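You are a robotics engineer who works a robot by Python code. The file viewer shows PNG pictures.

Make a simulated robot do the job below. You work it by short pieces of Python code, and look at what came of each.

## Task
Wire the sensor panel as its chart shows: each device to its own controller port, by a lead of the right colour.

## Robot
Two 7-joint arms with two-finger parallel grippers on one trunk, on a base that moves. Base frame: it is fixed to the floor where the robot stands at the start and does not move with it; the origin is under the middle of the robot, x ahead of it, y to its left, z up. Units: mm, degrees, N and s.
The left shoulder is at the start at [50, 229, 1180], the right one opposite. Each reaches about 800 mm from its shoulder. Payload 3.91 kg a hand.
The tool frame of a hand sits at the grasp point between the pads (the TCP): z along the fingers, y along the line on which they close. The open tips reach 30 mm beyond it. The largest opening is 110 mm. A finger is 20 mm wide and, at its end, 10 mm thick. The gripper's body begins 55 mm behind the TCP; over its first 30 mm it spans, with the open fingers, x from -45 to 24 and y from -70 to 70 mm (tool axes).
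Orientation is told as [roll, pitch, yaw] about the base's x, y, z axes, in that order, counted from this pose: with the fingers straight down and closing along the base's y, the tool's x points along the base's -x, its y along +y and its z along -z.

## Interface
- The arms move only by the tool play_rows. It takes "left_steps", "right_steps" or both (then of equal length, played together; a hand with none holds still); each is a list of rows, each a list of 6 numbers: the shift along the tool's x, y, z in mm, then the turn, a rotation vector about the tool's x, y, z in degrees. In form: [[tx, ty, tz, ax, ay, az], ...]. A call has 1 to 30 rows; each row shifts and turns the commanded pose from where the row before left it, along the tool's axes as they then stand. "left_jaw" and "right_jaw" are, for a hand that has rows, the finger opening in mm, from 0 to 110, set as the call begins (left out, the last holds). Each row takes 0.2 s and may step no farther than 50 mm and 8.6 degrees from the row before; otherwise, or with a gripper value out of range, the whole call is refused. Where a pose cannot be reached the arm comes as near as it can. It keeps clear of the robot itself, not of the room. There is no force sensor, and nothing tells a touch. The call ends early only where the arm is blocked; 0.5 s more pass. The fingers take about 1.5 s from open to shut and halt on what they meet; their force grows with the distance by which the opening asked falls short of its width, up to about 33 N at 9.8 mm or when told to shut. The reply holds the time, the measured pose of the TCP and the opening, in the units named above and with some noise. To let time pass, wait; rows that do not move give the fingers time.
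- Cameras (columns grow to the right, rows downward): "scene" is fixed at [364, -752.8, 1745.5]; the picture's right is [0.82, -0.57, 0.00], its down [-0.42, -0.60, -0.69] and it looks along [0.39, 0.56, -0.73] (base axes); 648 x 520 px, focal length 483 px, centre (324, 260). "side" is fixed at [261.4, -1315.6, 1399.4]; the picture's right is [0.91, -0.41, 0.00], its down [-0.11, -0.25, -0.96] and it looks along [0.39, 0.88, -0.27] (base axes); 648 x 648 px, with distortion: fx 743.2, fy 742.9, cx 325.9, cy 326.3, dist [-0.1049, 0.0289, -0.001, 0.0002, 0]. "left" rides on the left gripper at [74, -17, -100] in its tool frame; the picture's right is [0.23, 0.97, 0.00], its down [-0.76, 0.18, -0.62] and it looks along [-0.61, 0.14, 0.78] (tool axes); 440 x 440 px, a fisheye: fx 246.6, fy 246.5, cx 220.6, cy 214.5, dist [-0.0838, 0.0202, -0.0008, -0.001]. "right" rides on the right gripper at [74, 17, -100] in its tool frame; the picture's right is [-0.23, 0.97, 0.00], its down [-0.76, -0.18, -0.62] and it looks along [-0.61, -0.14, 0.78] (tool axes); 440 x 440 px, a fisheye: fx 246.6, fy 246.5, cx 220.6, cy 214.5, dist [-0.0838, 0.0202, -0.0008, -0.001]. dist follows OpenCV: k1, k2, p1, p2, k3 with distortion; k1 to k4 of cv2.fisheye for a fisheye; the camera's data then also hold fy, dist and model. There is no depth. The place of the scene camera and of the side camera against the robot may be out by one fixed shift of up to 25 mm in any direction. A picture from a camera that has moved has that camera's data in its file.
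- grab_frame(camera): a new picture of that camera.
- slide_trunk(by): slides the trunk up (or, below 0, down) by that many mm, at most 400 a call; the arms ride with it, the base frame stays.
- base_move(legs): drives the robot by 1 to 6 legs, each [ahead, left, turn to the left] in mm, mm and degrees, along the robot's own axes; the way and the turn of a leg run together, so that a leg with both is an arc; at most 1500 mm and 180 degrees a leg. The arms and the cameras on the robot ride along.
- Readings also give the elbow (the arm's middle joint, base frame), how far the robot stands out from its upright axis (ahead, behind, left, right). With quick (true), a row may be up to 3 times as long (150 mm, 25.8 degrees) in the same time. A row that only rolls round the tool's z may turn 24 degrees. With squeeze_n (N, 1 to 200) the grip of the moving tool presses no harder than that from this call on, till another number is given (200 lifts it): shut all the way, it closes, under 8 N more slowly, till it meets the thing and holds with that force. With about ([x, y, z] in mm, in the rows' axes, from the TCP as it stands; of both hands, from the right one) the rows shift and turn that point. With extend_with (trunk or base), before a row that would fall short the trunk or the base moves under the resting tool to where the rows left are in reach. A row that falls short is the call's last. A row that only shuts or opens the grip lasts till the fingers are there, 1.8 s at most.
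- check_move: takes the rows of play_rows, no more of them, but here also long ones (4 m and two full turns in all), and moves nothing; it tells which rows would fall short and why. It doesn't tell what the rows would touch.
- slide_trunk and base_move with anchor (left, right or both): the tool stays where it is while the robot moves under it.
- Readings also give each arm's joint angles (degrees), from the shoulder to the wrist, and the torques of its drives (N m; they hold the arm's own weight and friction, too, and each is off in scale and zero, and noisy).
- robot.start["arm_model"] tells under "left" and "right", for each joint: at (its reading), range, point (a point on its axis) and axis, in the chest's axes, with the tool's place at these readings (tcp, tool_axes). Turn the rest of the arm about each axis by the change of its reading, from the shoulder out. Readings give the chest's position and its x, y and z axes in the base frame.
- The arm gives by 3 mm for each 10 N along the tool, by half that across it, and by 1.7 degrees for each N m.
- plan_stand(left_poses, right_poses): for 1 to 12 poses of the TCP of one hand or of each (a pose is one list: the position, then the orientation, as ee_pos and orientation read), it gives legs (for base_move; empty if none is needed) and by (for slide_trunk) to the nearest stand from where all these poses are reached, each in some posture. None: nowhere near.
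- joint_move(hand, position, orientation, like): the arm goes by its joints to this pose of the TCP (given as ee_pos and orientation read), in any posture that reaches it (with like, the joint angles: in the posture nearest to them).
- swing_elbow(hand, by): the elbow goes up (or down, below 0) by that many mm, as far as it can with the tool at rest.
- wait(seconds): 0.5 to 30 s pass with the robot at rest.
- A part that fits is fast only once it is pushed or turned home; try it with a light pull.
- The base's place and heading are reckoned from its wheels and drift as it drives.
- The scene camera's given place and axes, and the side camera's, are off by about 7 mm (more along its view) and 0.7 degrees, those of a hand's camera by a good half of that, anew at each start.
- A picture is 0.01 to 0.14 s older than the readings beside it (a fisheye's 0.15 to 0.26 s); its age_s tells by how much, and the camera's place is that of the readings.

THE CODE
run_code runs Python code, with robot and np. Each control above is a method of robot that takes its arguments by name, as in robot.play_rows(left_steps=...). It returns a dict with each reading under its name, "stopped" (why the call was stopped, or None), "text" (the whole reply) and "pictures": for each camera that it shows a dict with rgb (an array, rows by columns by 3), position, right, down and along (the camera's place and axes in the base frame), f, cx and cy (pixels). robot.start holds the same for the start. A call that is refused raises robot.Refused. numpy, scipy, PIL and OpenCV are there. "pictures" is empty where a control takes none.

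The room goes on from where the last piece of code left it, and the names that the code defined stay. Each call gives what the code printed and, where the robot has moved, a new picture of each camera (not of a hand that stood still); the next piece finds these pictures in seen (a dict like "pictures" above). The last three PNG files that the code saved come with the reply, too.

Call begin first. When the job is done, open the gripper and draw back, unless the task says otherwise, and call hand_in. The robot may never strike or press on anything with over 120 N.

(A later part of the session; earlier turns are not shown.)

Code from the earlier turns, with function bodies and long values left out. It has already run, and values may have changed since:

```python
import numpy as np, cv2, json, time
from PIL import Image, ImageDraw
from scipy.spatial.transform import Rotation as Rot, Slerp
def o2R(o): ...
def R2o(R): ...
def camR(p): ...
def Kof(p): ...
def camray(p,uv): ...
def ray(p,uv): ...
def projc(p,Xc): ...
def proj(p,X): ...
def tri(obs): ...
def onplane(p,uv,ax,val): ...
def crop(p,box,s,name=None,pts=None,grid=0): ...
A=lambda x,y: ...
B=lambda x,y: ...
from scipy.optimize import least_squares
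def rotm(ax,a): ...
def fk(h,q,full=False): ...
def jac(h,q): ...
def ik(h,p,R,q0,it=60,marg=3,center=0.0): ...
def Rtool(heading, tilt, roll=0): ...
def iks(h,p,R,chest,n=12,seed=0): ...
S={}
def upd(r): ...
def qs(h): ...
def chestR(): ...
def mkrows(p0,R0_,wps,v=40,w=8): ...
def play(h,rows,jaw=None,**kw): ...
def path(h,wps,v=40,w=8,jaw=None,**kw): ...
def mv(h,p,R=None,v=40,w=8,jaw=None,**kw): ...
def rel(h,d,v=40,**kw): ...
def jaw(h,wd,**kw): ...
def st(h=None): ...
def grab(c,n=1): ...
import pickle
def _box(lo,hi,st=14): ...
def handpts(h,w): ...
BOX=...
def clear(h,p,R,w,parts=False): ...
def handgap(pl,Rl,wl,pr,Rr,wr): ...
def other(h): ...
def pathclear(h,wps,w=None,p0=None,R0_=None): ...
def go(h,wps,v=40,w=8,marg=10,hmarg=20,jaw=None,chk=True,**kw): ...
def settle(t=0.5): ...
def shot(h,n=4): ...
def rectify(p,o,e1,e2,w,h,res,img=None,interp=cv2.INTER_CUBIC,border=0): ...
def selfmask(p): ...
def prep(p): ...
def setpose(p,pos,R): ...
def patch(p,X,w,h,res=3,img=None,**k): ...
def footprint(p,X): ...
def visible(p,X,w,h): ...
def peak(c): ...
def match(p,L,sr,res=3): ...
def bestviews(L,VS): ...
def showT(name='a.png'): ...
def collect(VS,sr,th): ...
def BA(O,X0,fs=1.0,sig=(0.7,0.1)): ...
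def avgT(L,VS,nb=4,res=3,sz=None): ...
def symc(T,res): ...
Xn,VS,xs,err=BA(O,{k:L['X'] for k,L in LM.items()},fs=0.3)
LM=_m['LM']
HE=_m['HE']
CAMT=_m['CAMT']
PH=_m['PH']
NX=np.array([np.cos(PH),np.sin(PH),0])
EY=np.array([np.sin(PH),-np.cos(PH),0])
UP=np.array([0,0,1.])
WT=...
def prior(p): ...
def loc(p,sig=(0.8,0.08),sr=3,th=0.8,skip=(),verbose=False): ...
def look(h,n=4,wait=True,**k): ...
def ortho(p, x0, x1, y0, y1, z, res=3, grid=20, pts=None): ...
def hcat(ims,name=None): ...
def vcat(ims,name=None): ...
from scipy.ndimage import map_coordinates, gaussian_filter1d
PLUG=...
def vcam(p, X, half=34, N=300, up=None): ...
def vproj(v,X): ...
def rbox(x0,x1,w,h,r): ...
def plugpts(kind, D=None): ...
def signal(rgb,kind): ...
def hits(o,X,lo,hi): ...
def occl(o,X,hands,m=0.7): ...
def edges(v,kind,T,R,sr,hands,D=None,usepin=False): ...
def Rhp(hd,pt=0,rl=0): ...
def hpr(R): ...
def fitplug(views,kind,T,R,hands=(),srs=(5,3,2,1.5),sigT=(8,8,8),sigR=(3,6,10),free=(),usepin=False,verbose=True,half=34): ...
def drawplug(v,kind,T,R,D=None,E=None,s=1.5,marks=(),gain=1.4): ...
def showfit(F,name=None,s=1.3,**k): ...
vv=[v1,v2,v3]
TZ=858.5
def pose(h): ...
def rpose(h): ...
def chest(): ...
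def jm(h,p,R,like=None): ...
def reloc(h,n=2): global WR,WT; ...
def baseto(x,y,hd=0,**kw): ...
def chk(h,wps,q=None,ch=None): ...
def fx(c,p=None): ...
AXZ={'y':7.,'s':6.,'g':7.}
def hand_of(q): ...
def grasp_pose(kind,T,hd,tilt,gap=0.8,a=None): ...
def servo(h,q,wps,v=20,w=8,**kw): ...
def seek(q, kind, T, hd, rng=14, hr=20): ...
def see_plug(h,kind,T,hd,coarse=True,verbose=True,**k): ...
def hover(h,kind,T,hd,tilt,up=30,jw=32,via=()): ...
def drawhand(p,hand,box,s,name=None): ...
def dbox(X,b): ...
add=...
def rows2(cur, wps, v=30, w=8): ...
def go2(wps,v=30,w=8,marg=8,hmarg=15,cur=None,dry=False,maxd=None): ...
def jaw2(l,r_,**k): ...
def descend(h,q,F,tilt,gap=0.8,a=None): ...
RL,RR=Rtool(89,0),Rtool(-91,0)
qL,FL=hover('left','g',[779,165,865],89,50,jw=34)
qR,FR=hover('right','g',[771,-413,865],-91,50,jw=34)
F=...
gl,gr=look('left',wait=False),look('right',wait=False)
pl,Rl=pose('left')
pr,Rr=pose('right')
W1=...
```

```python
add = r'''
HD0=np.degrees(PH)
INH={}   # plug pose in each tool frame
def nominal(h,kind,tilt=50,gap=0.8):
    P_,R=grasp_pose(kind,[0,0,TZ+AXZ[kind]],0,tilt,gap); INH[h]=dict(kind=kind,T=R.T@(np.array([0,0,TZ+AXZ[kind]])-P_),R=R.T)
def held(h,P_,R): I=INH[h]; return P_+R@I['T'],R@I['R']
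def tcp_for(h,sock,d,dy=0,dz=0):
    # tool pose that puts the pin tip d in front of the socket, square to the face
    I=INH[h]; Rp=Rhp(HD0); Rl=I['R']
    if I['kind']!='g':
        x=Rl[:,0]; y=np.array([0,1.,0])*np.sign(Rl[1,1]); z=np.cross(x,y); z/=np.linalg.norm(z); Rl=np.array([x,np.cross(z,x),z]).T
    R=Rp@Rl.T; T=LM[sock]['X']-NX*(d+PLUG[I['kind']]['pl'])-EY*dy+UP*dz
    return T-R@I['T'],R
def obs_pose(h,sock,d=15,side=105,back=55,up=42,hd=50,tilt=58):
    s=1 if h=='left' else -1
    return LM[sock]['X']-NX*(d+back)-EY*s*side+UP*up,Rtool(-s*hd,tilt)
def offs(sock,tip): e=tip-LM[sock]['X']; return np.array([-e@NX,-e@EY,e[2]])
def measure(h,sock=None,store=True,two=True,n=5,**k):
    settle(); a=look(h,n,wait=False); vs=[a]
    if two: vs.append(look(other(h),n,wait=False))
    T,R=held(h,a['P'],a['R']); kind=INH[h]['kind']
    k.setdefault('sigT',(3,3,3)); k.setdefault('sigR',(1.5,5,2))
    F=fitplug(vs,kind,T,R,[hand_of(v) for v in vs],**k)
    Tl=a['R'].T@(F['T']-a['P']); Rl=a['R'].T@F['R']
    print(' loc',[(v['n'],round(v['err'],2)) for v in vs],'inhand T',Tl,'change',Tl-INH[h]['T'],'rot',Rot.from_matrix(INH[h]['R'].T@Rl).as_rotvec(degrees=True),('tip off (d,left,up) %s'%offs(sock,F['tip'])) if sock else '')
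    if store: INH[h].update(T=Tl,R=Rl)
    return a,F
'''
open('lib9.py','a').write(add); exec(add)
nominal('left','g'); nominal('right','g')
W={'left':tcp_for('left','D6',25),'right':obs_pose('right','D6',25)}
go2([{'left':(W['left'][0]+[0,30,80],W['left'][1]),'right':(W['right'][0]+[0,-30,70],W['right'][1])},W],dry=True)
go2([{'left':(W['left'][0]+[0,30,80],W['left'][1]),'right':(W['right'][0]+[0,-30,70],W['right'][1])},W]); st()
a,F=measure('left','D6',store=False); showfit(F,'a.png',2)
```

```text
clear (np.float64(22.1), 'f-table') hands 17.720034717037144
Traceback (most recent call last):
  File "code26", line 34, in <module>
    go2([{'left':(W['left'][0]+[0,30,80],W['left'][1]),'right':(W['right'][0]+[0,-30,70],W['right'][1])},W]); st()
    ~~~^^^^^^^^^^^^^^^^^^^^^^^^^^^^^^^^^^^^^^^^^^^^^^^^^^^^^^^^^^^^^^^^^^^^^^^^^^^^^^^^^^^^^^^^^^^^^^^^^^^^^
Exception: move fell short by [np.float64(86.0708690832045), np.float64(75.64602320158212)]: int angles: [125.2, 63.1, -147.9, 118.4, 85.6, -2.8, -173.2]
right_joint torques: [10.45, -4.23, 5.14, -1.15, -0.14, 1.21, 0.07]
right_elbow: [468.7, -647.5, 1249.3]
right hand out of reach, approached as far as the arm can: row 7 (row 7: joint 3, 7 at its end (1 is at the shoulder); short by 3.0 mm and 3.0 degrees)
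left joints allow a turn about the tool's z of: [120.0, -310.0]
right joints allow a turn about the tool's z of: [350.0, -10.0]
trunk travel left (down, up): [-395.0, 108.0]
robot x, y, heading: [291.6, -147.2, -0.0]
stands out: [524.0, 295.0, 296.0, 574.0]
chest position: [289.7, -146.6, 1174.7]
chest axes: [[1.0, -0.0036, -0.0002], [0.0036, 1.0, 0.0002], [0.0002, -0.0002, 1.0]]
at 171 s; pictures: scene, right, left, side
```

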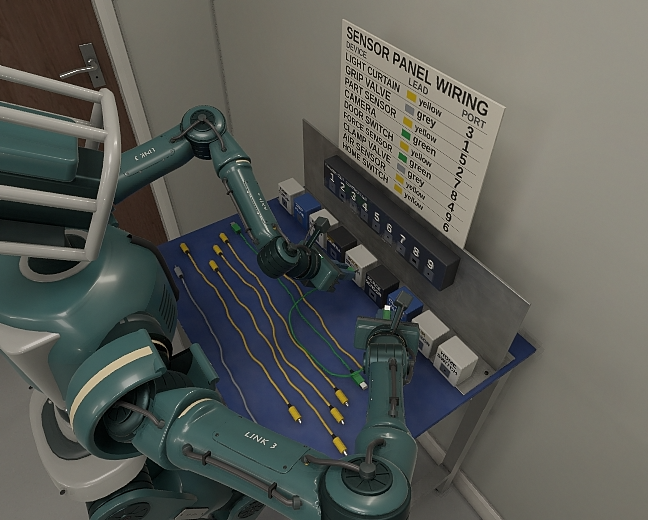

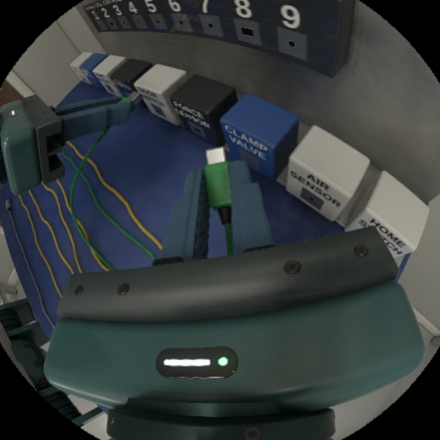

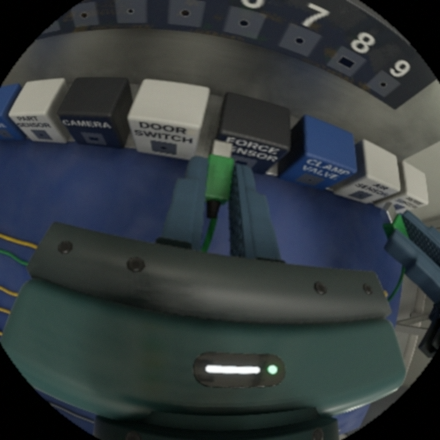

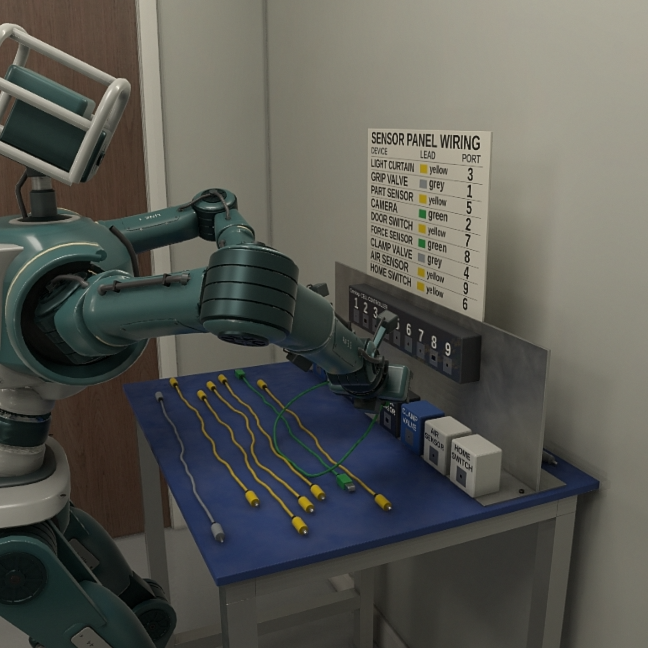

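```python
add = r'''
def obs_pose(h,sock,d=15,side=135,back=50,up=42,hd=25,tilt=58):
    s=1 if h=='left' else -1
    return LM[sock]['X']-NX*(d+back)-EY*s*side+UP*up,Rtool(-s*hd,tilt)
def elbow(h,z):
    by=z-S[h+'_elbow'][2]
    if abs(by)>15: upd(robot.swing_elbow(hand=h,by=float(by)))
'''
open('lib9.py','a').write(add); exec(add)
p,R=pose('right'); go('right',(p+[0,-10,0],Rtool(15,58))); st('right')
elbow('right',1130); st('right')
W={'left':tcp_for('left','D6',25),'right':obs_pose('right','D6',25)}
go2([W],dry=True)
rows,tr=rows2({h:pose(h) for h in('left','right')},[W]); c=robot.check_move(left_steps=rows['left'],right_steps=rows['right']); print(c)
```

```text
right [776.4, -364.4, 999.9] [0.6, 57.8, -164.5] w 14.8 q [90, 68, -106, 130, 21, -48, -103] elb [470.0, -655.9, 1169.0]
chest [289.6, -146.4, 1174.7] base [291.6, -147.2, -0.0] t 171.9
right [776.3, -364.5, 999.8] [0.5, 57.9, -164.3] w 14.8 q [71, 69, -86, 130, 24, -51, -112] elb [463.1, -655.6, 1133.5]
chest [289.0, -146.3, 1175.9] base [291.6, -147.2, -0.0] t 172.9
clear (np.float64(22.1), 'f-table') hands 17.717289860680825
{'stopped': None, 'text': 'every row is in reach', 'every row is in reach': '', 'pictures': {}}
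at 173 s; pictures: scene, right, side
```

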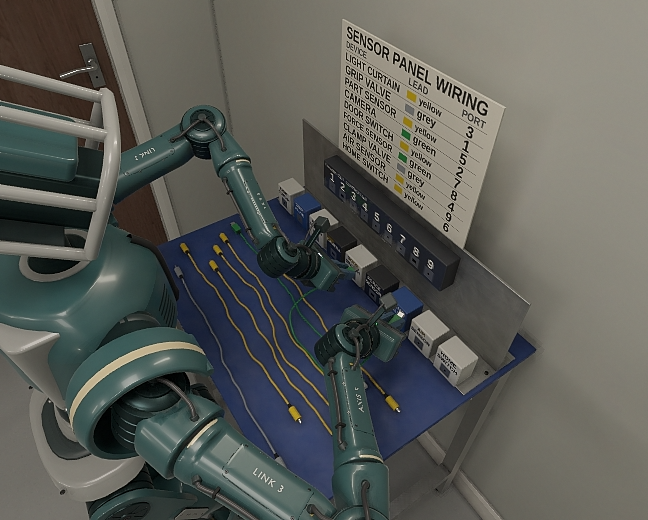

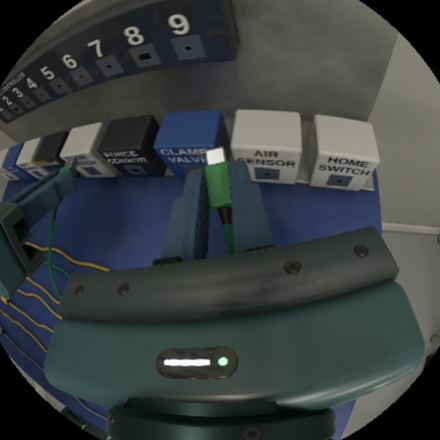

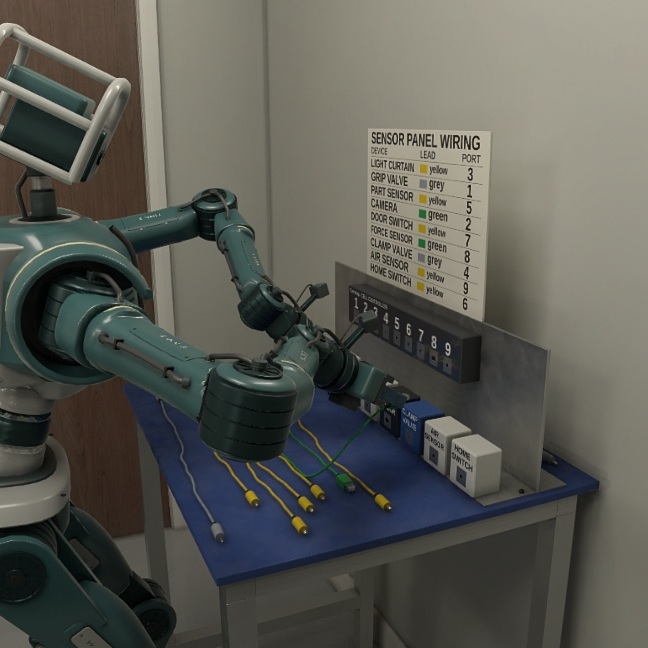

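```python
src=open('lib9.py').read().replace("    for i in range(0,len(tr),30):\n","    for i in range(0,len(tr),30):\n        c=robot.check_move(left_steps=rows['left'][i:i+30],right_steps=rows['right'][i:i+30])\n        if 'every row is in reach' not in c['text']: raise Exception('check: '+c['text'][:700])\n").replace("INH={}   #","if 'INH' not in globals(): INH={}   #")
open('lib9.py','w').write(src); exec(src)
go2([W]); st()
a,F=measure('left','D6',store=False); showfit(F,'a.png',2)
```

```text
left [784.0, -218.9, 907.7] [-0.3, 49.9, 178.7] w 15.0 q [93, -4, -120, 94, 40, -75, -64] elb [650.5, 42.7, 1181.8]
right [777.6, -355.9, 928.7] [-0.6, 58.0, -155.7] w 14.8 q [63, 68, -89, 122, 14, -34, -113] elb [457.2, -655.7, 1108.1]
chest [290.5, -145.9, 1173.5] base [291.6, -147.2, -0.0] t 174.0
g T [ 819.69 -221.36  886.65] hpr [-2.44 -0.55 -2.08] sd [0.61 0.24 1.66 1.43 3.69 1.12] n [31, 9] e [0.76 0.24] {}
 loc [(9, np.float64(0.1)), (8, np.float64(0.07))] inhand T [ 6.76  1.55 40.05] change [0.79 1.55 0.66] rot [-2.34  0.32 -1.55] tip off (d,left,up) [25.56  1.74 -0.28]
at 175 s; pictures: scene, right, left, side, a.png
```

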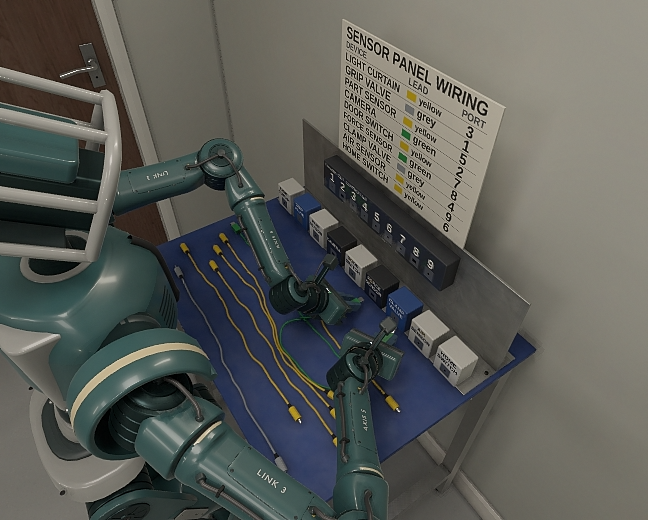

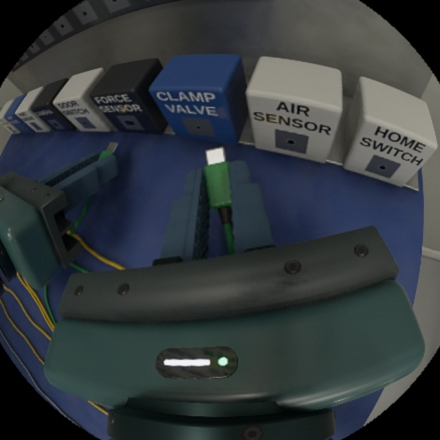

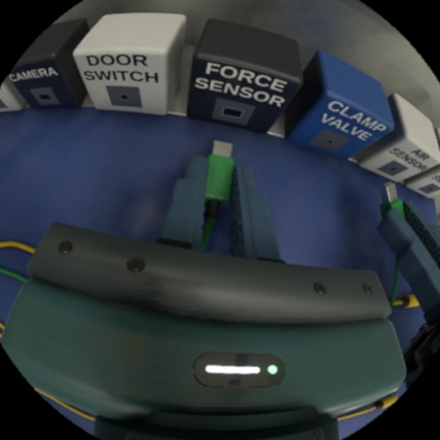

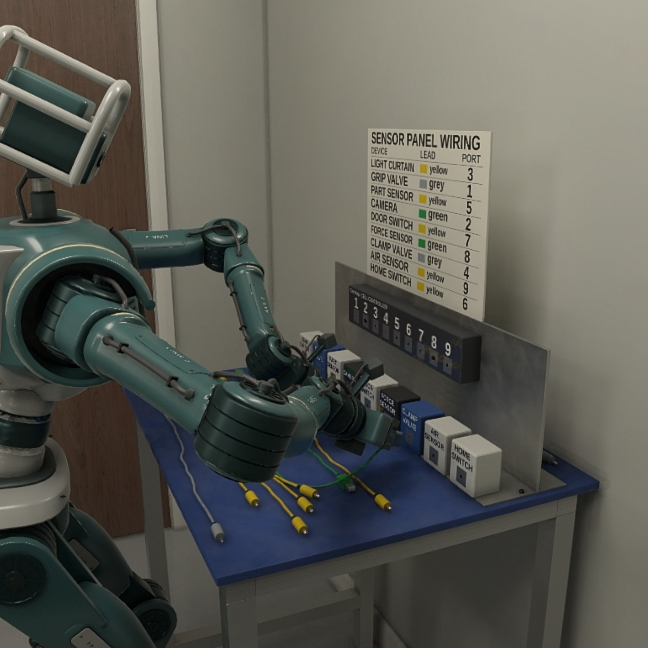

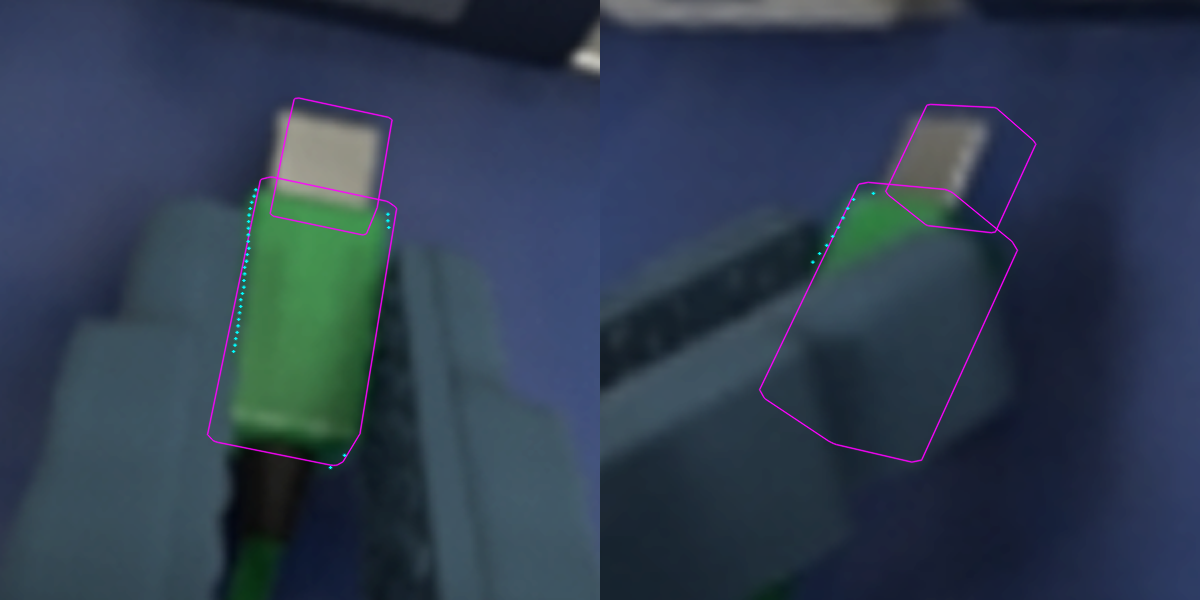

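```python
vA,vB=F['vs']
cA=[(279,110),(381,128),(270,190),(368,208)]; cB=[(315,117),(390,122),(284,190),(350,200)]
Xs=[]
for u1,u2 in zip(cA,cB):
    X,e=tri([(vA,np.array(u1)/2-.25),(vB,np.array(u2)/2-.25)]); Xs.append(X); print(offs('D6',X),e)
print('tcp',offs('D6',a['P']))
hcat([drawplug(v,'g',None,None,s=2,gain=2.2) for v in F['vs']],'a.png')
ortho(fx('scene'),440,880,-540,260,862,1.2,100).save('b.png')
```

```text
[27.09  9.16  2.82] [0.6, 0.6]
[27.02 -2.96  2.89] [0.6, 0.6]
[37.22  8.61  2.98] [1.7, 1.6]
[37.61 -2.7   3.42] [0.1, 0.1]
tcp [72.48  3.55 20.56]
at 175 s; pictures: a.png, b.png
```

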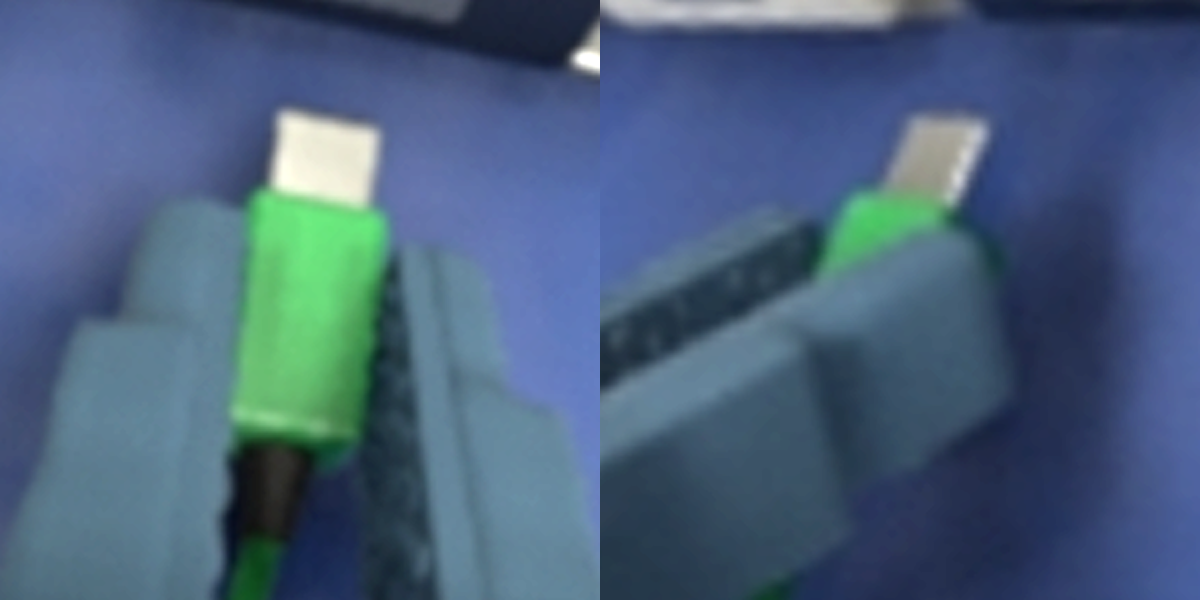

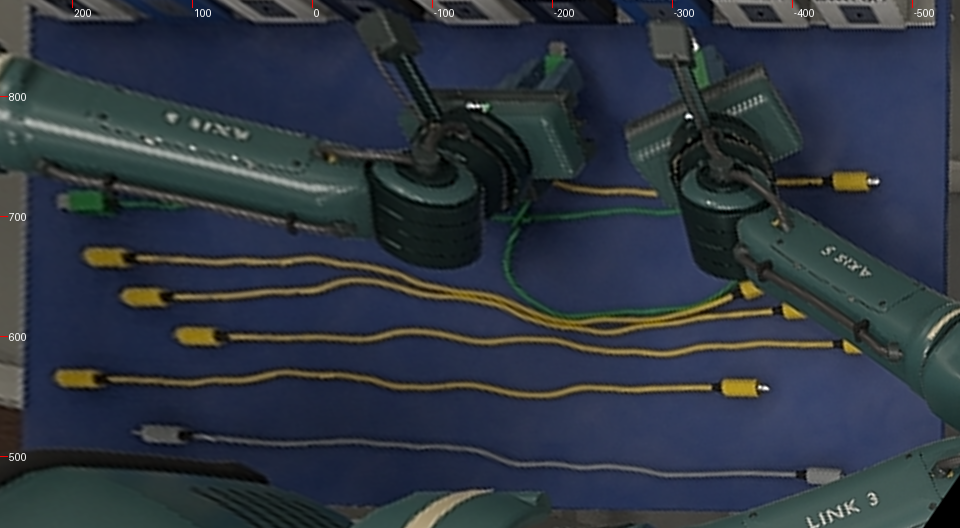

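```python
lib10 = r'''
def samples(kind,D,o):
    # o: camera in plug frame. returns points, outward 3D dirs, tangents, signal names
    S_=[]
    def line(a,b,out,sg,st=0.8,trim=1.0):
        a=np.array(a,float); b=np.array(b,float); n=np.linalg.norm(b-a); t=(b-a)/n
        for s in np.arange(trim,n-trim+1e-6,st): S_.append((a+t*s,np.array(out,float),t,sg))
    L=D['L']; pl=D['pl']
    if kind=='g':
        w,h,pw,ph=D['w'],D['h'],D['pw'],D['ph']
        line([0,-w,h],[0,w,h],[1,0,0],'g',trim=1.5); line([pl,-pw,ph],[pl,pw,ph],[1,0,0],'pin')
        if o[0]>-L: line([-L,-w,h],[-L,w,h],[-1,0,0],'g',trim=1.5)
        else: line([-L,-w,h],[-L,w,h],[-1,0,0],'G',trim=1.5)
        for s in(1,-1):
            line([0,s*pw,ph],[pl,s*pw,ph],[0,s,0],'pin'); line([-L,s*w,h],[0,s*w,h],[0,s,0],'g' if o[1]*s<w else 'G',trim=1.5)
    else:
        r,q=D['r'],D['pr']; d=np.hypot(o[1],o[2]); a0=np.arctan2(o[2],o[1]); rad=lambda a:np.array([0,np.cos(a),np.sin(a)]); tan=lambda a:np.array([0,-np.sin(a),np.cos(a)])
        for s in(1,-1):
            n=rad(a0+s*np.arccos(r/d)); line(n*r+[-L,0,0],n*r,n,kind); n=rad(a0+s*np.arccos(q/d)); line(n*q,n*q+[pl-q,0,0],n,'pin',trim=.3)
        for x,sx in((0,1),(-L,-1)):
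            near=(o[0]-x)*sx<0
            for a in np.arange(-65,66,7):
                aa=a0+np.radians(a)+(0 if near else np.pi)
                if (not near or (kind=='s' and sx>0)) and abs(np.sin(np.radians(a)))*r<(q+1 if sx>0 else 4.8): continue
                S_.append((rad(aa)*(r-.15)+[x,0,0],np.array([sx,0,0.]),tan(aa),kind))
        c=np.array([pl-q,0,0]); v=(o-c)/np.linalg.norm(o-c); e1=np.array([1.,0,0])-v*v[0]; e1/=np.linalg.norm(e1); e2=np.cross(v,e1)
        for a in np.radians(np.arange(-75,76,12.5)): n=e1*np.cos(a)+e2*np.sin(a); S_.append((c+n*q,n,np.cross(v,n),'pin'))
    return S_
def edges2(v,kind,T,R,sr,hands,D,wall=None):
    o=(v['position']-T)@R; S_=samples(kind,D,o); X=np.array([s[0] for s in S_]); Xw=X@R.T+T; k=v['k']
    Q=vproj(v,Xw); t=vproj(v,Xw+.1*np.array([s[2] for s in S_])@R.T)-Q; ou=vproj(v,Xw+.1*np.array([s[1] for s in S_])@R.T)-Q
    Nn=np.stack([t[:,1],-t[:,0]],1); Nn/=np.linalg.norm(Nn,axis=1)[:,None]; Nn*=np.sign((Nn*ou).sum(1))[:,None]; sg=np.array([s[3] for s in S_])
    ok=~occl(v['position'],Xw,[(a,b,w-1.0) for a,b,w in hands],m=1.0)
    hb=cv2.convexHull(vproj(v,plugpts(kind,D)[0]@R.T+T).astype(np.float32))
    ok&=np.array([s!='pin' or o[0]>0 and x[0]>1 or cv2.pointPolygonTest(hb,(float(a),float(c)),True)<-1.5*k for (a,c),s,x in zip(Q,sg,X)])
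    if wall is not None: ok&=(Xw@NX<wall-1.2)
    ts=np.arange(-sr-1.5,sr+1.5,0.1)*k; PP=Q[:,None]+Nn[:,None]*ts[None,:,None]; pr=np.zeros(PP.shape[:2])
    for s in set(sg):
        if s not in v: v[s]=v['rgb'][...,1].astype(np.float32) if s=='G' else signal(v['rgb'],s)
        m=sg==s; pr[m]=map_coordinates(v[s],[PP[m][...,1],PP[m][...,0]],order=1,mode='nearest')
    g=-gaussian_filter1d(pr,5,axis=1,order=1)*10; g2=g*(np.abs(ts)<=sr*k)*(1-0.3*(ts/(sr*k))**2); i=g2.argmax(1); st_=g[np.arange(len(g)),i]
    ok&=(st_>4)&(np.abs(ts[i])<sr*k*.95); U=Q.copy()
    for a in np.where(ok)[0]:
        ii=i[a]; sl=slice(max(ii-12,0),ii+13); w_=np.clip(g[a,sl]-.5*st_[a],0,None); U[a]=Q[a]+Nn[a]*(ts[sl]*w_).sum()/w_.sum()
    return np.where(ok)[0],U[ok],Nn[ok],sg[ok],o,Q
def fitplug2(views,kind,T,R,hands=(),srs=(4,2.5,1.5,1.5),sigT=(8,8,8),sigR=(3,6,10),free=(),verbose=True,half=28,wall=None,pinw=1.0):
    T0=np.array(T,float); Rs=R.copy(); D=dict(PLUG[kind]); x=np.zeros(6+len(free)); d0=np.array([D[k] for k in free]); sigT=np.array(sigT,float)
    def un(x):
        DD=dict(D); DD.update(zip(free,d0+x[6:])); return T0+x[:3],Rs@Rot.from_rotvec(x[3:6],degrees=True).as_matrix(),DD
    for it,sr in enumerate(srs):
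        T,R,DD=un(x)
        if it<2: vs=[vcam(p,T-R[:,0]*7,half) for p in views]
        E=[edges2(v,kind,T,R,sr,hands,DD,wall) for v in vs]; XS=[]
        for e in E:
            X0=np.array([s[0] for s in samples(kind,DD,e[4])]); J=[]
            for k in free:
                D2=dict(DD); D2[k]+=1e-6; X1=np.array([s[0] for s in samples(kind,D2,e[4])]); J.append(((X1-X0)/1e-6)[e[0]] if X1.shape==X0.shape else 0*X0[e[0]])
            XS.append((X0[e[0]],J))
        xf=x[6:].copy()
        def res(x):
            T,R,_=un(x); return [((vproj(v,(X+sum(j*d for j,d in zip(J,x[6:]-xf)))@R.T+T)-e[1])*e[2]).sum(1)/v['k'] if len(X) else np.zeros(0) for v,e,(X,J) in zip(vs,E,XS)]
        wt=np.concatenate([np.where(e[3]=='pin',pinw,1.) for e in E])
        def f(x):
            e=np.concatenate(res(x)); a=e/(sr*.3); return np.r_[wt*e/0.6*np.sqrt(np.log1p(a**2+1e-12)/(a**2+1e-12)),(x[:3]@Rs)/sigT,x[3:6]/sigR,x[6:]/3]
        s=least_squares(f,x+1e-3,jac=lambda x:njac(f,x),method='lm',x_scale='jac',max_nfev=40); x=s.x
    T,R,DD=un(x); rs=res(x); cov=np.linalg.inv(s.jac.T@s.jac); Jt=njac(lambda x:un(x)[0]+un(x)[1][:,0]*DD['pl'],x)
    F=dict(T=T,R=R,D=DD,kind=kind,tip=T+R[:,0]*DD['pl'],vs=vs,E=E,sd=np.sqrt(np.diag(cov)),sdtip=np.sqrt(np.diag(Jt@cov@Jt.T)),n=[len(r) for r in rs],e=[float(np.median(np.abs(r))) if len(r) else -1 for r in rs])
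    if verbose: print(kind,'T',T,'hpr',hpr(R),'sdtip',F['sdtip'],'sdR',F['sd'][3:6],'n',F['n'],'e',np.array(F['e']),{k:round(float(DD[k]),2) for k in free})
    return F
def showfit2(F,name=None,s=1.5,gain=1.5,marks=()):
    ims=[]
    for v,E in zip(F['vs'],F['E']):
        im=drawplug(v,F['kind'],None,None,s=s,gain=gain,marks=marks); d=ImageDraw.Draw(im)
        Q=vproj(v,np.array([a[0] for a in samples(F['kind'],F['D'],(v['position']-F['T'])@F['R'])])@F['R'].T+F['T'])
        for u in (Q+.5)*s: d.ellipse([u[0]-.7,u[1]-.7,u[0]+.7,u[1]+.7],fill=(255,0,255))
        for u in (E[1]+.5)*s: d.ellipse([u[0]-.7,u[1]-.7,u[0]+.7,u[1]+.7],fill=(0,255,255))
        ims.append(im)
    return hcat(ims,name)
'''
open('lib10.py','w').write(lib10); exec(lib10)
PLUG['g'].update(h=6,pl=12,pw=5.9,ph=3.9)
G=fitplug2(vv,'g',[771,-413,864.5],Rhp(-91),free=('L','w','h','pl','pw','ph'),sigT=(8,8,.01),sigR=(.05,.05,10))
Y=fitplug2(vv[:2],'y',[808.2,-431.9,865.5],Rhp(-91),free=('L','r','pl','pr'),sigR=(.05,.05,10))
vcat([showfit2(G),showfit2(Y)],'a.png')
```

```text
g T [ 769.82 -414.11  864.5 ] hpr [-90.69   0.    -0.  ] sdtip [0.1  0.06 0.01] sdR [0.05 0.05 0.2 ] n [129, 129, 129] e [0.08 0.17 0.18] {'L': 27.45, 'w': 7.73, 'h': 9.07, 'pl': 11.15, 'pw': 5.94, 'ph': 6.29}
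y T [ 807.92 -431.83  866.69] hpr [-91.47   0.     0.  ] sdtip [0.22 0.08 0.39] sdR [0.05 0.05 0.23] n [133, 131] e [0.1  0.08] {'L': 27.93, 'r': 6.72, 'pl': 8.85, 'pr': 1.06}
at 175 s; pictures: a.png
```

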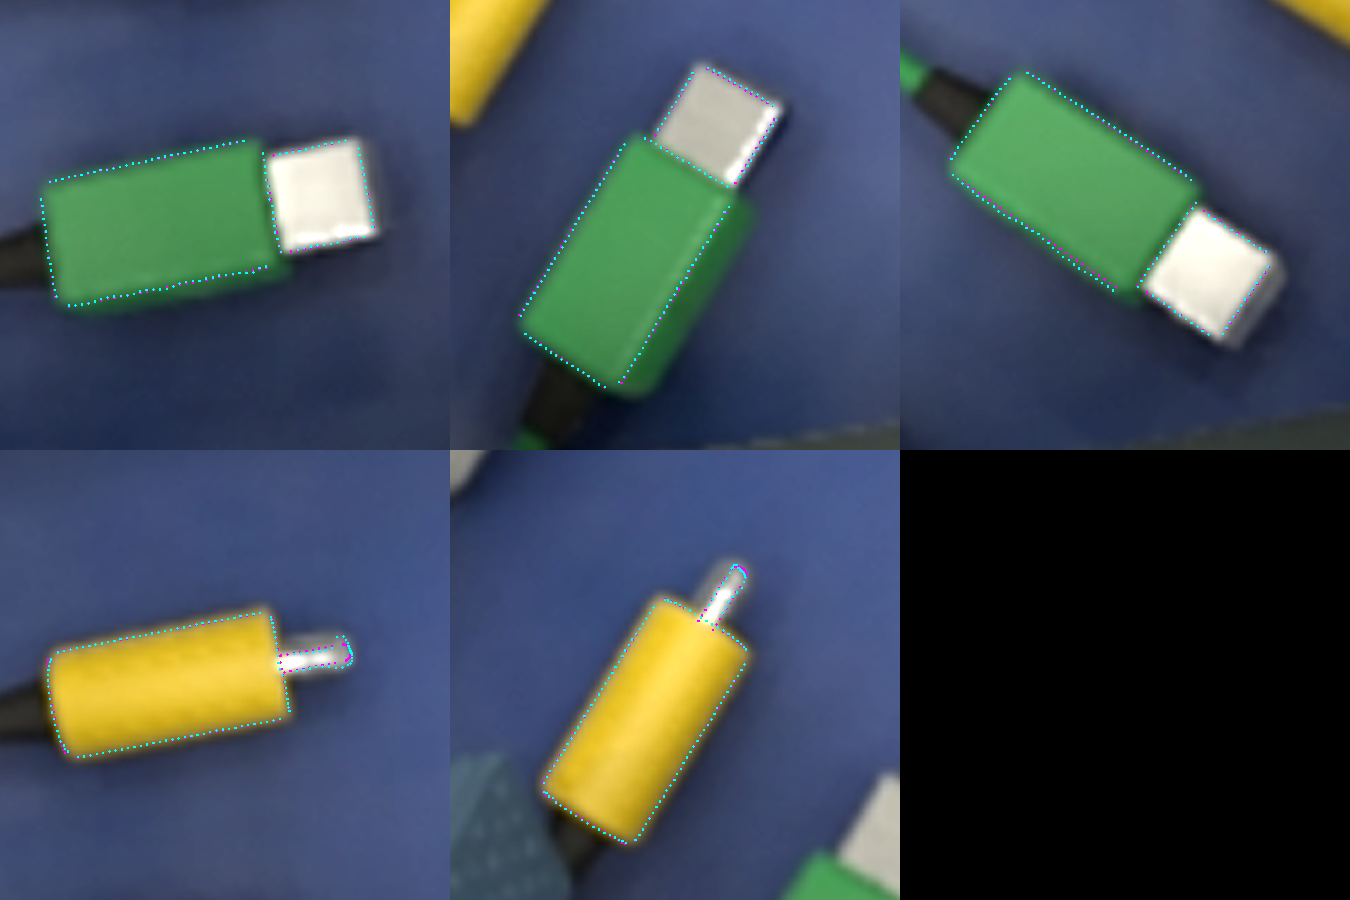

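```python
PLUG['g'].update(L=27.5,w=7.75,h=6.85,pl=11.3,pw=5.9,ph=4.0); PLUG['y'].update(L=27.9,r=6.75,pl=9,pr=2.7); json.dump(PLUG,open('plug.json','w'))
src=open('lib10.py').read().replace("        if s not in v: v[s]=v['rgb'][...,1]","        if s=='pin' and kind!='g' and s not in v: v[s]=150*np.clip(v['rgb'][...,0]/(v['rgb'][...,2]+4.),0,0.92).astype(np.float32)\n        if s not in v: v[s]=v['rgb'][...,1]")
src+=r'''
TZ=859.7; BOX['table']=([461,-516,790],[1081,256,TZ])
def see_plug(h,kind,T,hd,coarse=True,verbose=True,**k):
    q=look(h,3)
    if coarse: T,hd=seek(q,kind,T,hd,**k)
    T=np.array([T[0],T[1],TZ+AXZ[kind]])
    F=fitplug2([q],kind,T,Rhp(hd),[hand_of(q)],srs=(3,2,1.5),sigT=(6,6,0.15),sigR=(.5,.5,8),verbose=False,pinw=.5)
    if verbose: print(h,'sees',kind,F['T'],'hd %.1f'%hpr(F['R'])[0],'n',F['n'],'e %.2f'%F['e'][0],'loc',q['n'])
    return q,F
def measure(h,sock=None,store=True,two=True,n=6,views=None,**k):
    if views is None:
        settle(); vs=[look(h,n,wait=False)]
        if two: vs.append(look(other(h),n,wait=False))
    else: vs=views
    a=vs[0]; T,R=held(h,a['P'],a['R']); kind=INH[h]['kind']
    k.setdefault('sigT',(3,1,3)); k.setdefault('sigR',(1.,4,1.5)); k.setdefault('pinw',1 if kind=='g' else .6)
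    F=fitplug2(vs,kind,T,R,[hand_of(v) for v in vs],**k)
    Tl=a['R'].T@(F['T']-a['P']); Rl=a['R'].T@F['R']; tl=Tl+Rl[:,0]*PLUG[kind]['pl']; t0=INH[h]['T']+INH[h]['R'][:,0]*PLUG[kind]['pl']
    print(' loc',[(v['n'],round(float(v['err']),2)) for v in vs],'inhand T',Tl,'tip change(plug axes)',(tl-t0)@Rl,'rot',Rot.from_matrix(INH[h]['R'].T@Rl).as_rotvec(degrees=True),('tip off (d,left,up) %s'%offs(sock,F['tip'])) if sock else '')
    if store: INH[h].update(T=Tl,R=Rl)
    return a,F
'''
open('lib10.py','w').write(src); exec(src)
Y=fitplug2(vv[:2],'y',[808.2,-431.9,865.5],Rhp(-91),free=('L','r','pl','pr'),sigR=(.05,.05,10))
a,F=measure('left','D6',store=False)
vs=[v['src'] for v in F['vs']]
b,F2=measure('right',None,store=False,views=vs[::-1])
vcat([showfit2(Y),showfit2(F),showfit2(F2)],'a.png')
```

```text
y T [ 808.08 -431.8   866.79] hpr [-90.78   0.    -0.  ] sdtip [0.21 0.08 0.39] sdR [0.05 0.05 0.22] n [129, 129] e [0.04 0.09] {'L': 27.91, 'r': 6.72, 'pl': 9.38, 'pr': 2.82}
g T [ 818.67 -220.83  885.54] hpr [2.43 0.23 1.9 ] sdtip [0.14 0.12 0.18] sdR [0.8  0.6  0.28] n [94, 56] e [0.23 0.19] {}
 loc [(9, 0.09), (8, 0.07)] inhand T [ 5.39  0.94 39.72] tip change(plug axes) [-0.16 -0.29 -0.55] rot [ 1.62 -0.42  3.31] tip off (d,left,up) [27.29  3.24 -1.23]
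g T [ 808.46 -342.96  911.26] hpr [23.89  9.59 -0.47] sdtip [0.11 0.14 0.16] sdR [0.81 0.75 0.43] n [82, 55] e [0.21 0.25] {}
 loc [(8, 0.07), (9, 0.09)] inhand T [ 4.65  0.45 38.54] tip change(plug axes) [-1.5  -0.65 -0.11] rot [-0.97 -1.65 -0.91]
at 175 s; pictures: scene, side, a.png
```

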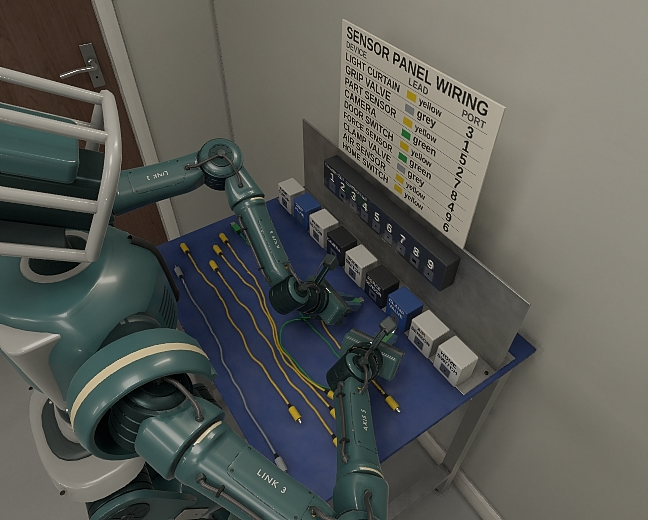

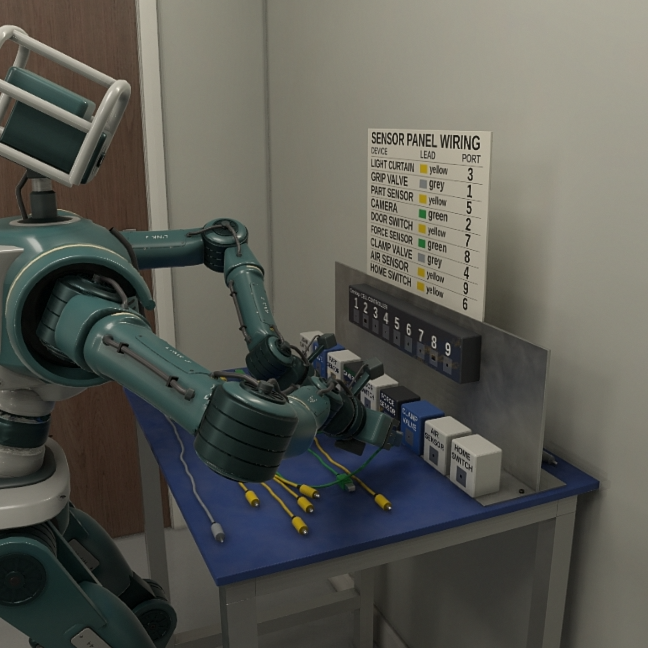

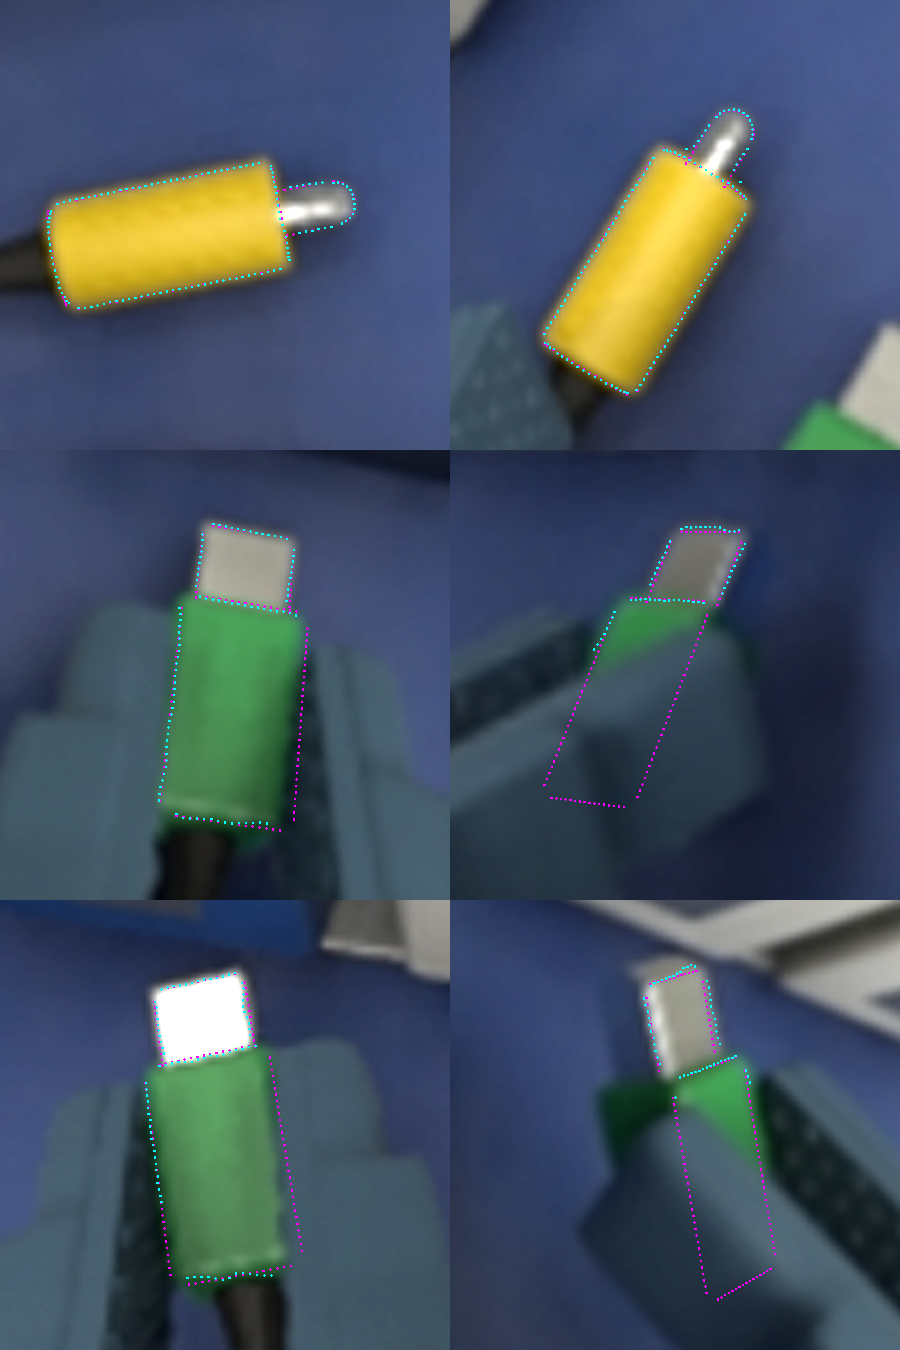

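```python
PLUG['y'].update(pl=9.35,pr=2.8); json.dump(PLUG,open('plug.json','w'))
src=open('lib10.py').read().replace("    if wall is not None: ok&=","    if any(w<19 for a,b,w in hands[:1]): ok&=~((np.abs(np.array([s[2][0] for s in S_]))>.99)&(X[:,0]<-3.5))&~((X[:,0]<-20)&(np.abs(X[:,1])>4))\n    if wall is not None: ok&=")
src=src.replace("a=vs[0]; T,R=held(h,a['P'],a['R']); kind=INH[h]['kind']","a=vs[0]; kind=INH[h]['kind']; x_=INH[h]['R'][:,0]*[1,0,1]; x_/=np.linalg.norm(x_); y_=np.array([0,np.sign(INH[h]['R'][1,1]),0]); T=a['P']+a['R']@INH[h]['T']; R=a['R']@np.array([x_,y_,np.cross(x_,y_)]).T")
src=src.replace("k.setdefault('sigR',(1.,4,1.5))","k.setdefault('sigR',(.4,4,.5))")
src+=r'''
def tipnow(h,q): T,R=held(h,q['P'],q['R']); return T+R[:,0]*PLUG[INH[h]['kind']]['pl'],R
def align(h,sock,d,tol=0.3,it=6,dy=0,dz=0,q=None):
    for i in range(it+1):
        q=q if (q is not None and i==0) else look(h,3); tip,R=tipnow(h,q); e=offs(sock,tip)-[d,dy,dz]; ang=hpr(R)-[HD0,0,0]
        print('  align',sock,'off',offs(sock,tip),'ang',ang,'n',q['n'],'%.2f'%q['err'])
        if q['n']<3: raise Exception('few landmarks')
        if (np.abs(e[1:]).max()<tol and abs(e[0])<1.2 and np.abs(ang[:2]).max()<.6) or i==it: return q,e
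        servo(h,q,tcp_for(h,sock,d,dy,dz),v=10)
def nudge(h,d,dy=0,dz=0,v=2.):
    # along the socket axis, relative to the commanded pose
    R=pose(h)[1]; D=NX*d-EY*dy+UP*dz; n=int(max(1,np.ceil(np.linalg.norm(D)/v))); return play(h,[[float(a) for a in R.T@D/n]+[0,0,0]]*n)
def viewsock(h,sock,qs_,name=None,s=1.5,gain=1.6,half=26):
    q=qs_[0]; T,R=held(h,q['P'],q['R']); X=LM[sock]['X']
    return hcat([drawplug(vcam(p,X-NX*8,half,260),INH[h]['kind'],T,R,s=s,gain=gain,marks=[X]) for p in qs_],name)
'''
open('lib10.py','w').write(src); exec(src)
a,F=measure('left','D6',views=vs); b,F2=measure('right',None,views=vs[::-1])
q,e=align('left','D6',20,tol=.8,q=a)
go('right',obs_pose('right','D6',8,side=140),marg=3,hmarg=12)
a,F=measure('left','D6')
q,e=align('left','D6',3,q=a); o=look('right'); viewsock('left','D6',[q,o],'a.png',s=2)
```

```text
g T [ 818.96 -220.54  885.09] hpr [-0.67  2.09  0.4 ] sdtip [0.16 0.1  0.21] sdR [0.39 0.73 0.44] n [61, 50] e [0.2  0.23] {}
 loc [(9, 0.09), (8, 0.07)] inhand T [ 5.23  0.64 40.23] tip change(plug axes) [ 0.13 -0.6  -0.65] rot [ 0.12 -2.34  0.22] tip off (d,left,up) [26.99  2.93 -1.32]
g T [ 808.6  -342.97  911.07] hpr [24.78 10.45  0.23] sdtip [0.11 0.12 0.16] sdR [0.39 0.82 0.44] n [60, 54] e [0.22 0.19] {}
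 loc [(8, 0.07), (9, 0.09)] inhand T [ 4.56  0.52 38.75] tip change(plug axes) [-1.42 -0.52 -0.12] rot [-0.13 -2.51 -0.02] 
  align D6 off [26.99  2.93 -1.32] ang [0.19 2.09 0.4 ] n 9 0.09
  align D6 off [19.92  0.37  0.52] ang [-0.26  0.25 -0.19] n 9 0.08
g T [ 826.08 -223.16  887.2 ] hpr [-1.12  0.57 -0.16] sdtip [0.16 0.1  0.21] sdR [0.39 0.78 0.44] n [61, 51] e [0.13 0.21] {}
 loc [(8, 0.08), (7, 0.06)] inhand T [ 5.22  0.64 40.34] tip change(plug axes) [ 0.07 -0.01 -0.03] rot [-0.01 -0.31 -0.01] tip off (d,left,up) [19.83  0.32  0.49]
  align D6 off [19.83  0.32  0.49] ang [-0.26  0.57 -0.16] n 8 0.08
  align D6 off [2.92 0.33 0.04] ang [0.23 0.12 0.15] n 6 0.11
  align D6 off [ 1.71 -2.65  0.59] ang [0.21 0.13 0.04] n 0 -1.00
Traceback (most recent call last):
  File "code32", line 27, in <module>
    q,e=align('left','D6',3,q=a); o=look('right'); viewsock('left','D6',[q,o],'a.png',s=2)
        ~~~~~^^^^^^^^^^^^^^^^^^^
Exception: few landmarks
at 180 s; pictures: scene, right, left, side
```

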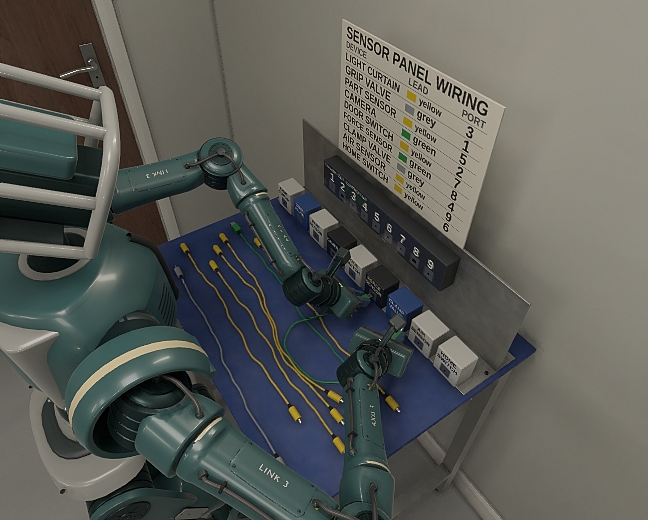

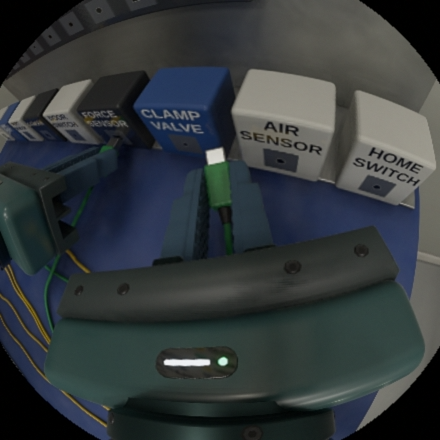

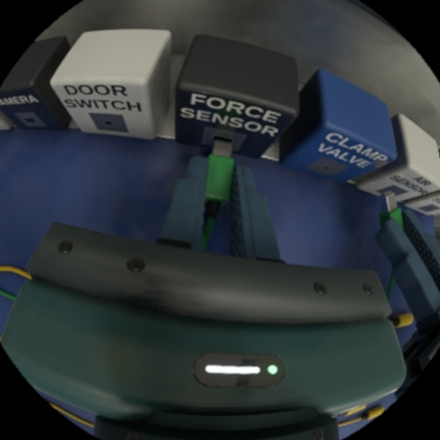

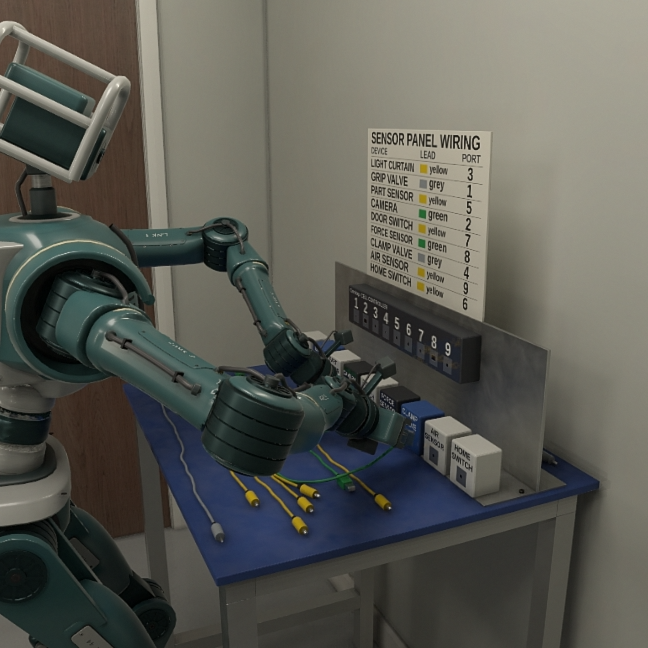

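```python
for i in range(1,10):
    L=LM.pop(f'L{i}')
    for s,nm_ in((-1,'a'),(1,'b')):
        M=dict(X=L['X']+EY*s*14.5,sz=(30,28)); M['T']=avgT(M,VS); LM[f'L{i}{nm_}']=M
pickle.dump(dict(LM=LM,HE=HE,CAMT=CAMT,PH=PH),open('model.pkl','wb'))
add=r'''
def look(h,n=4,wait=True,**k):
    global WT
    if wait: settle()
    k.setdefault('sr',7); k.setdefault('sig',(1.0,0.08))
    q=loc(grab(h,n),**k)
    if q['n']>=8 and q['err']<0.15: WT=WT+0.15*q['dx'][:3]
    return q
'''
open('lib10.py','a').write(add); exec(add)
q,e=align('left','D6',3); o=look('right'); print(o['n'],WT); viewsock('left','D6',[q,o],'a.png',s=2)
```

```text
align D6 off [ 3.48 -0.51  0.  ] ang [0.21 0.14 0.11] n 11 0.05
  align D6 off [ 2.88  0.18 -0.29] ang [-0.29 -0.55 -0.03] n 10 0.05
10 [ 0.48 -2.65 -0.03]
at 182 s; pictures: scene, side, a.png
```

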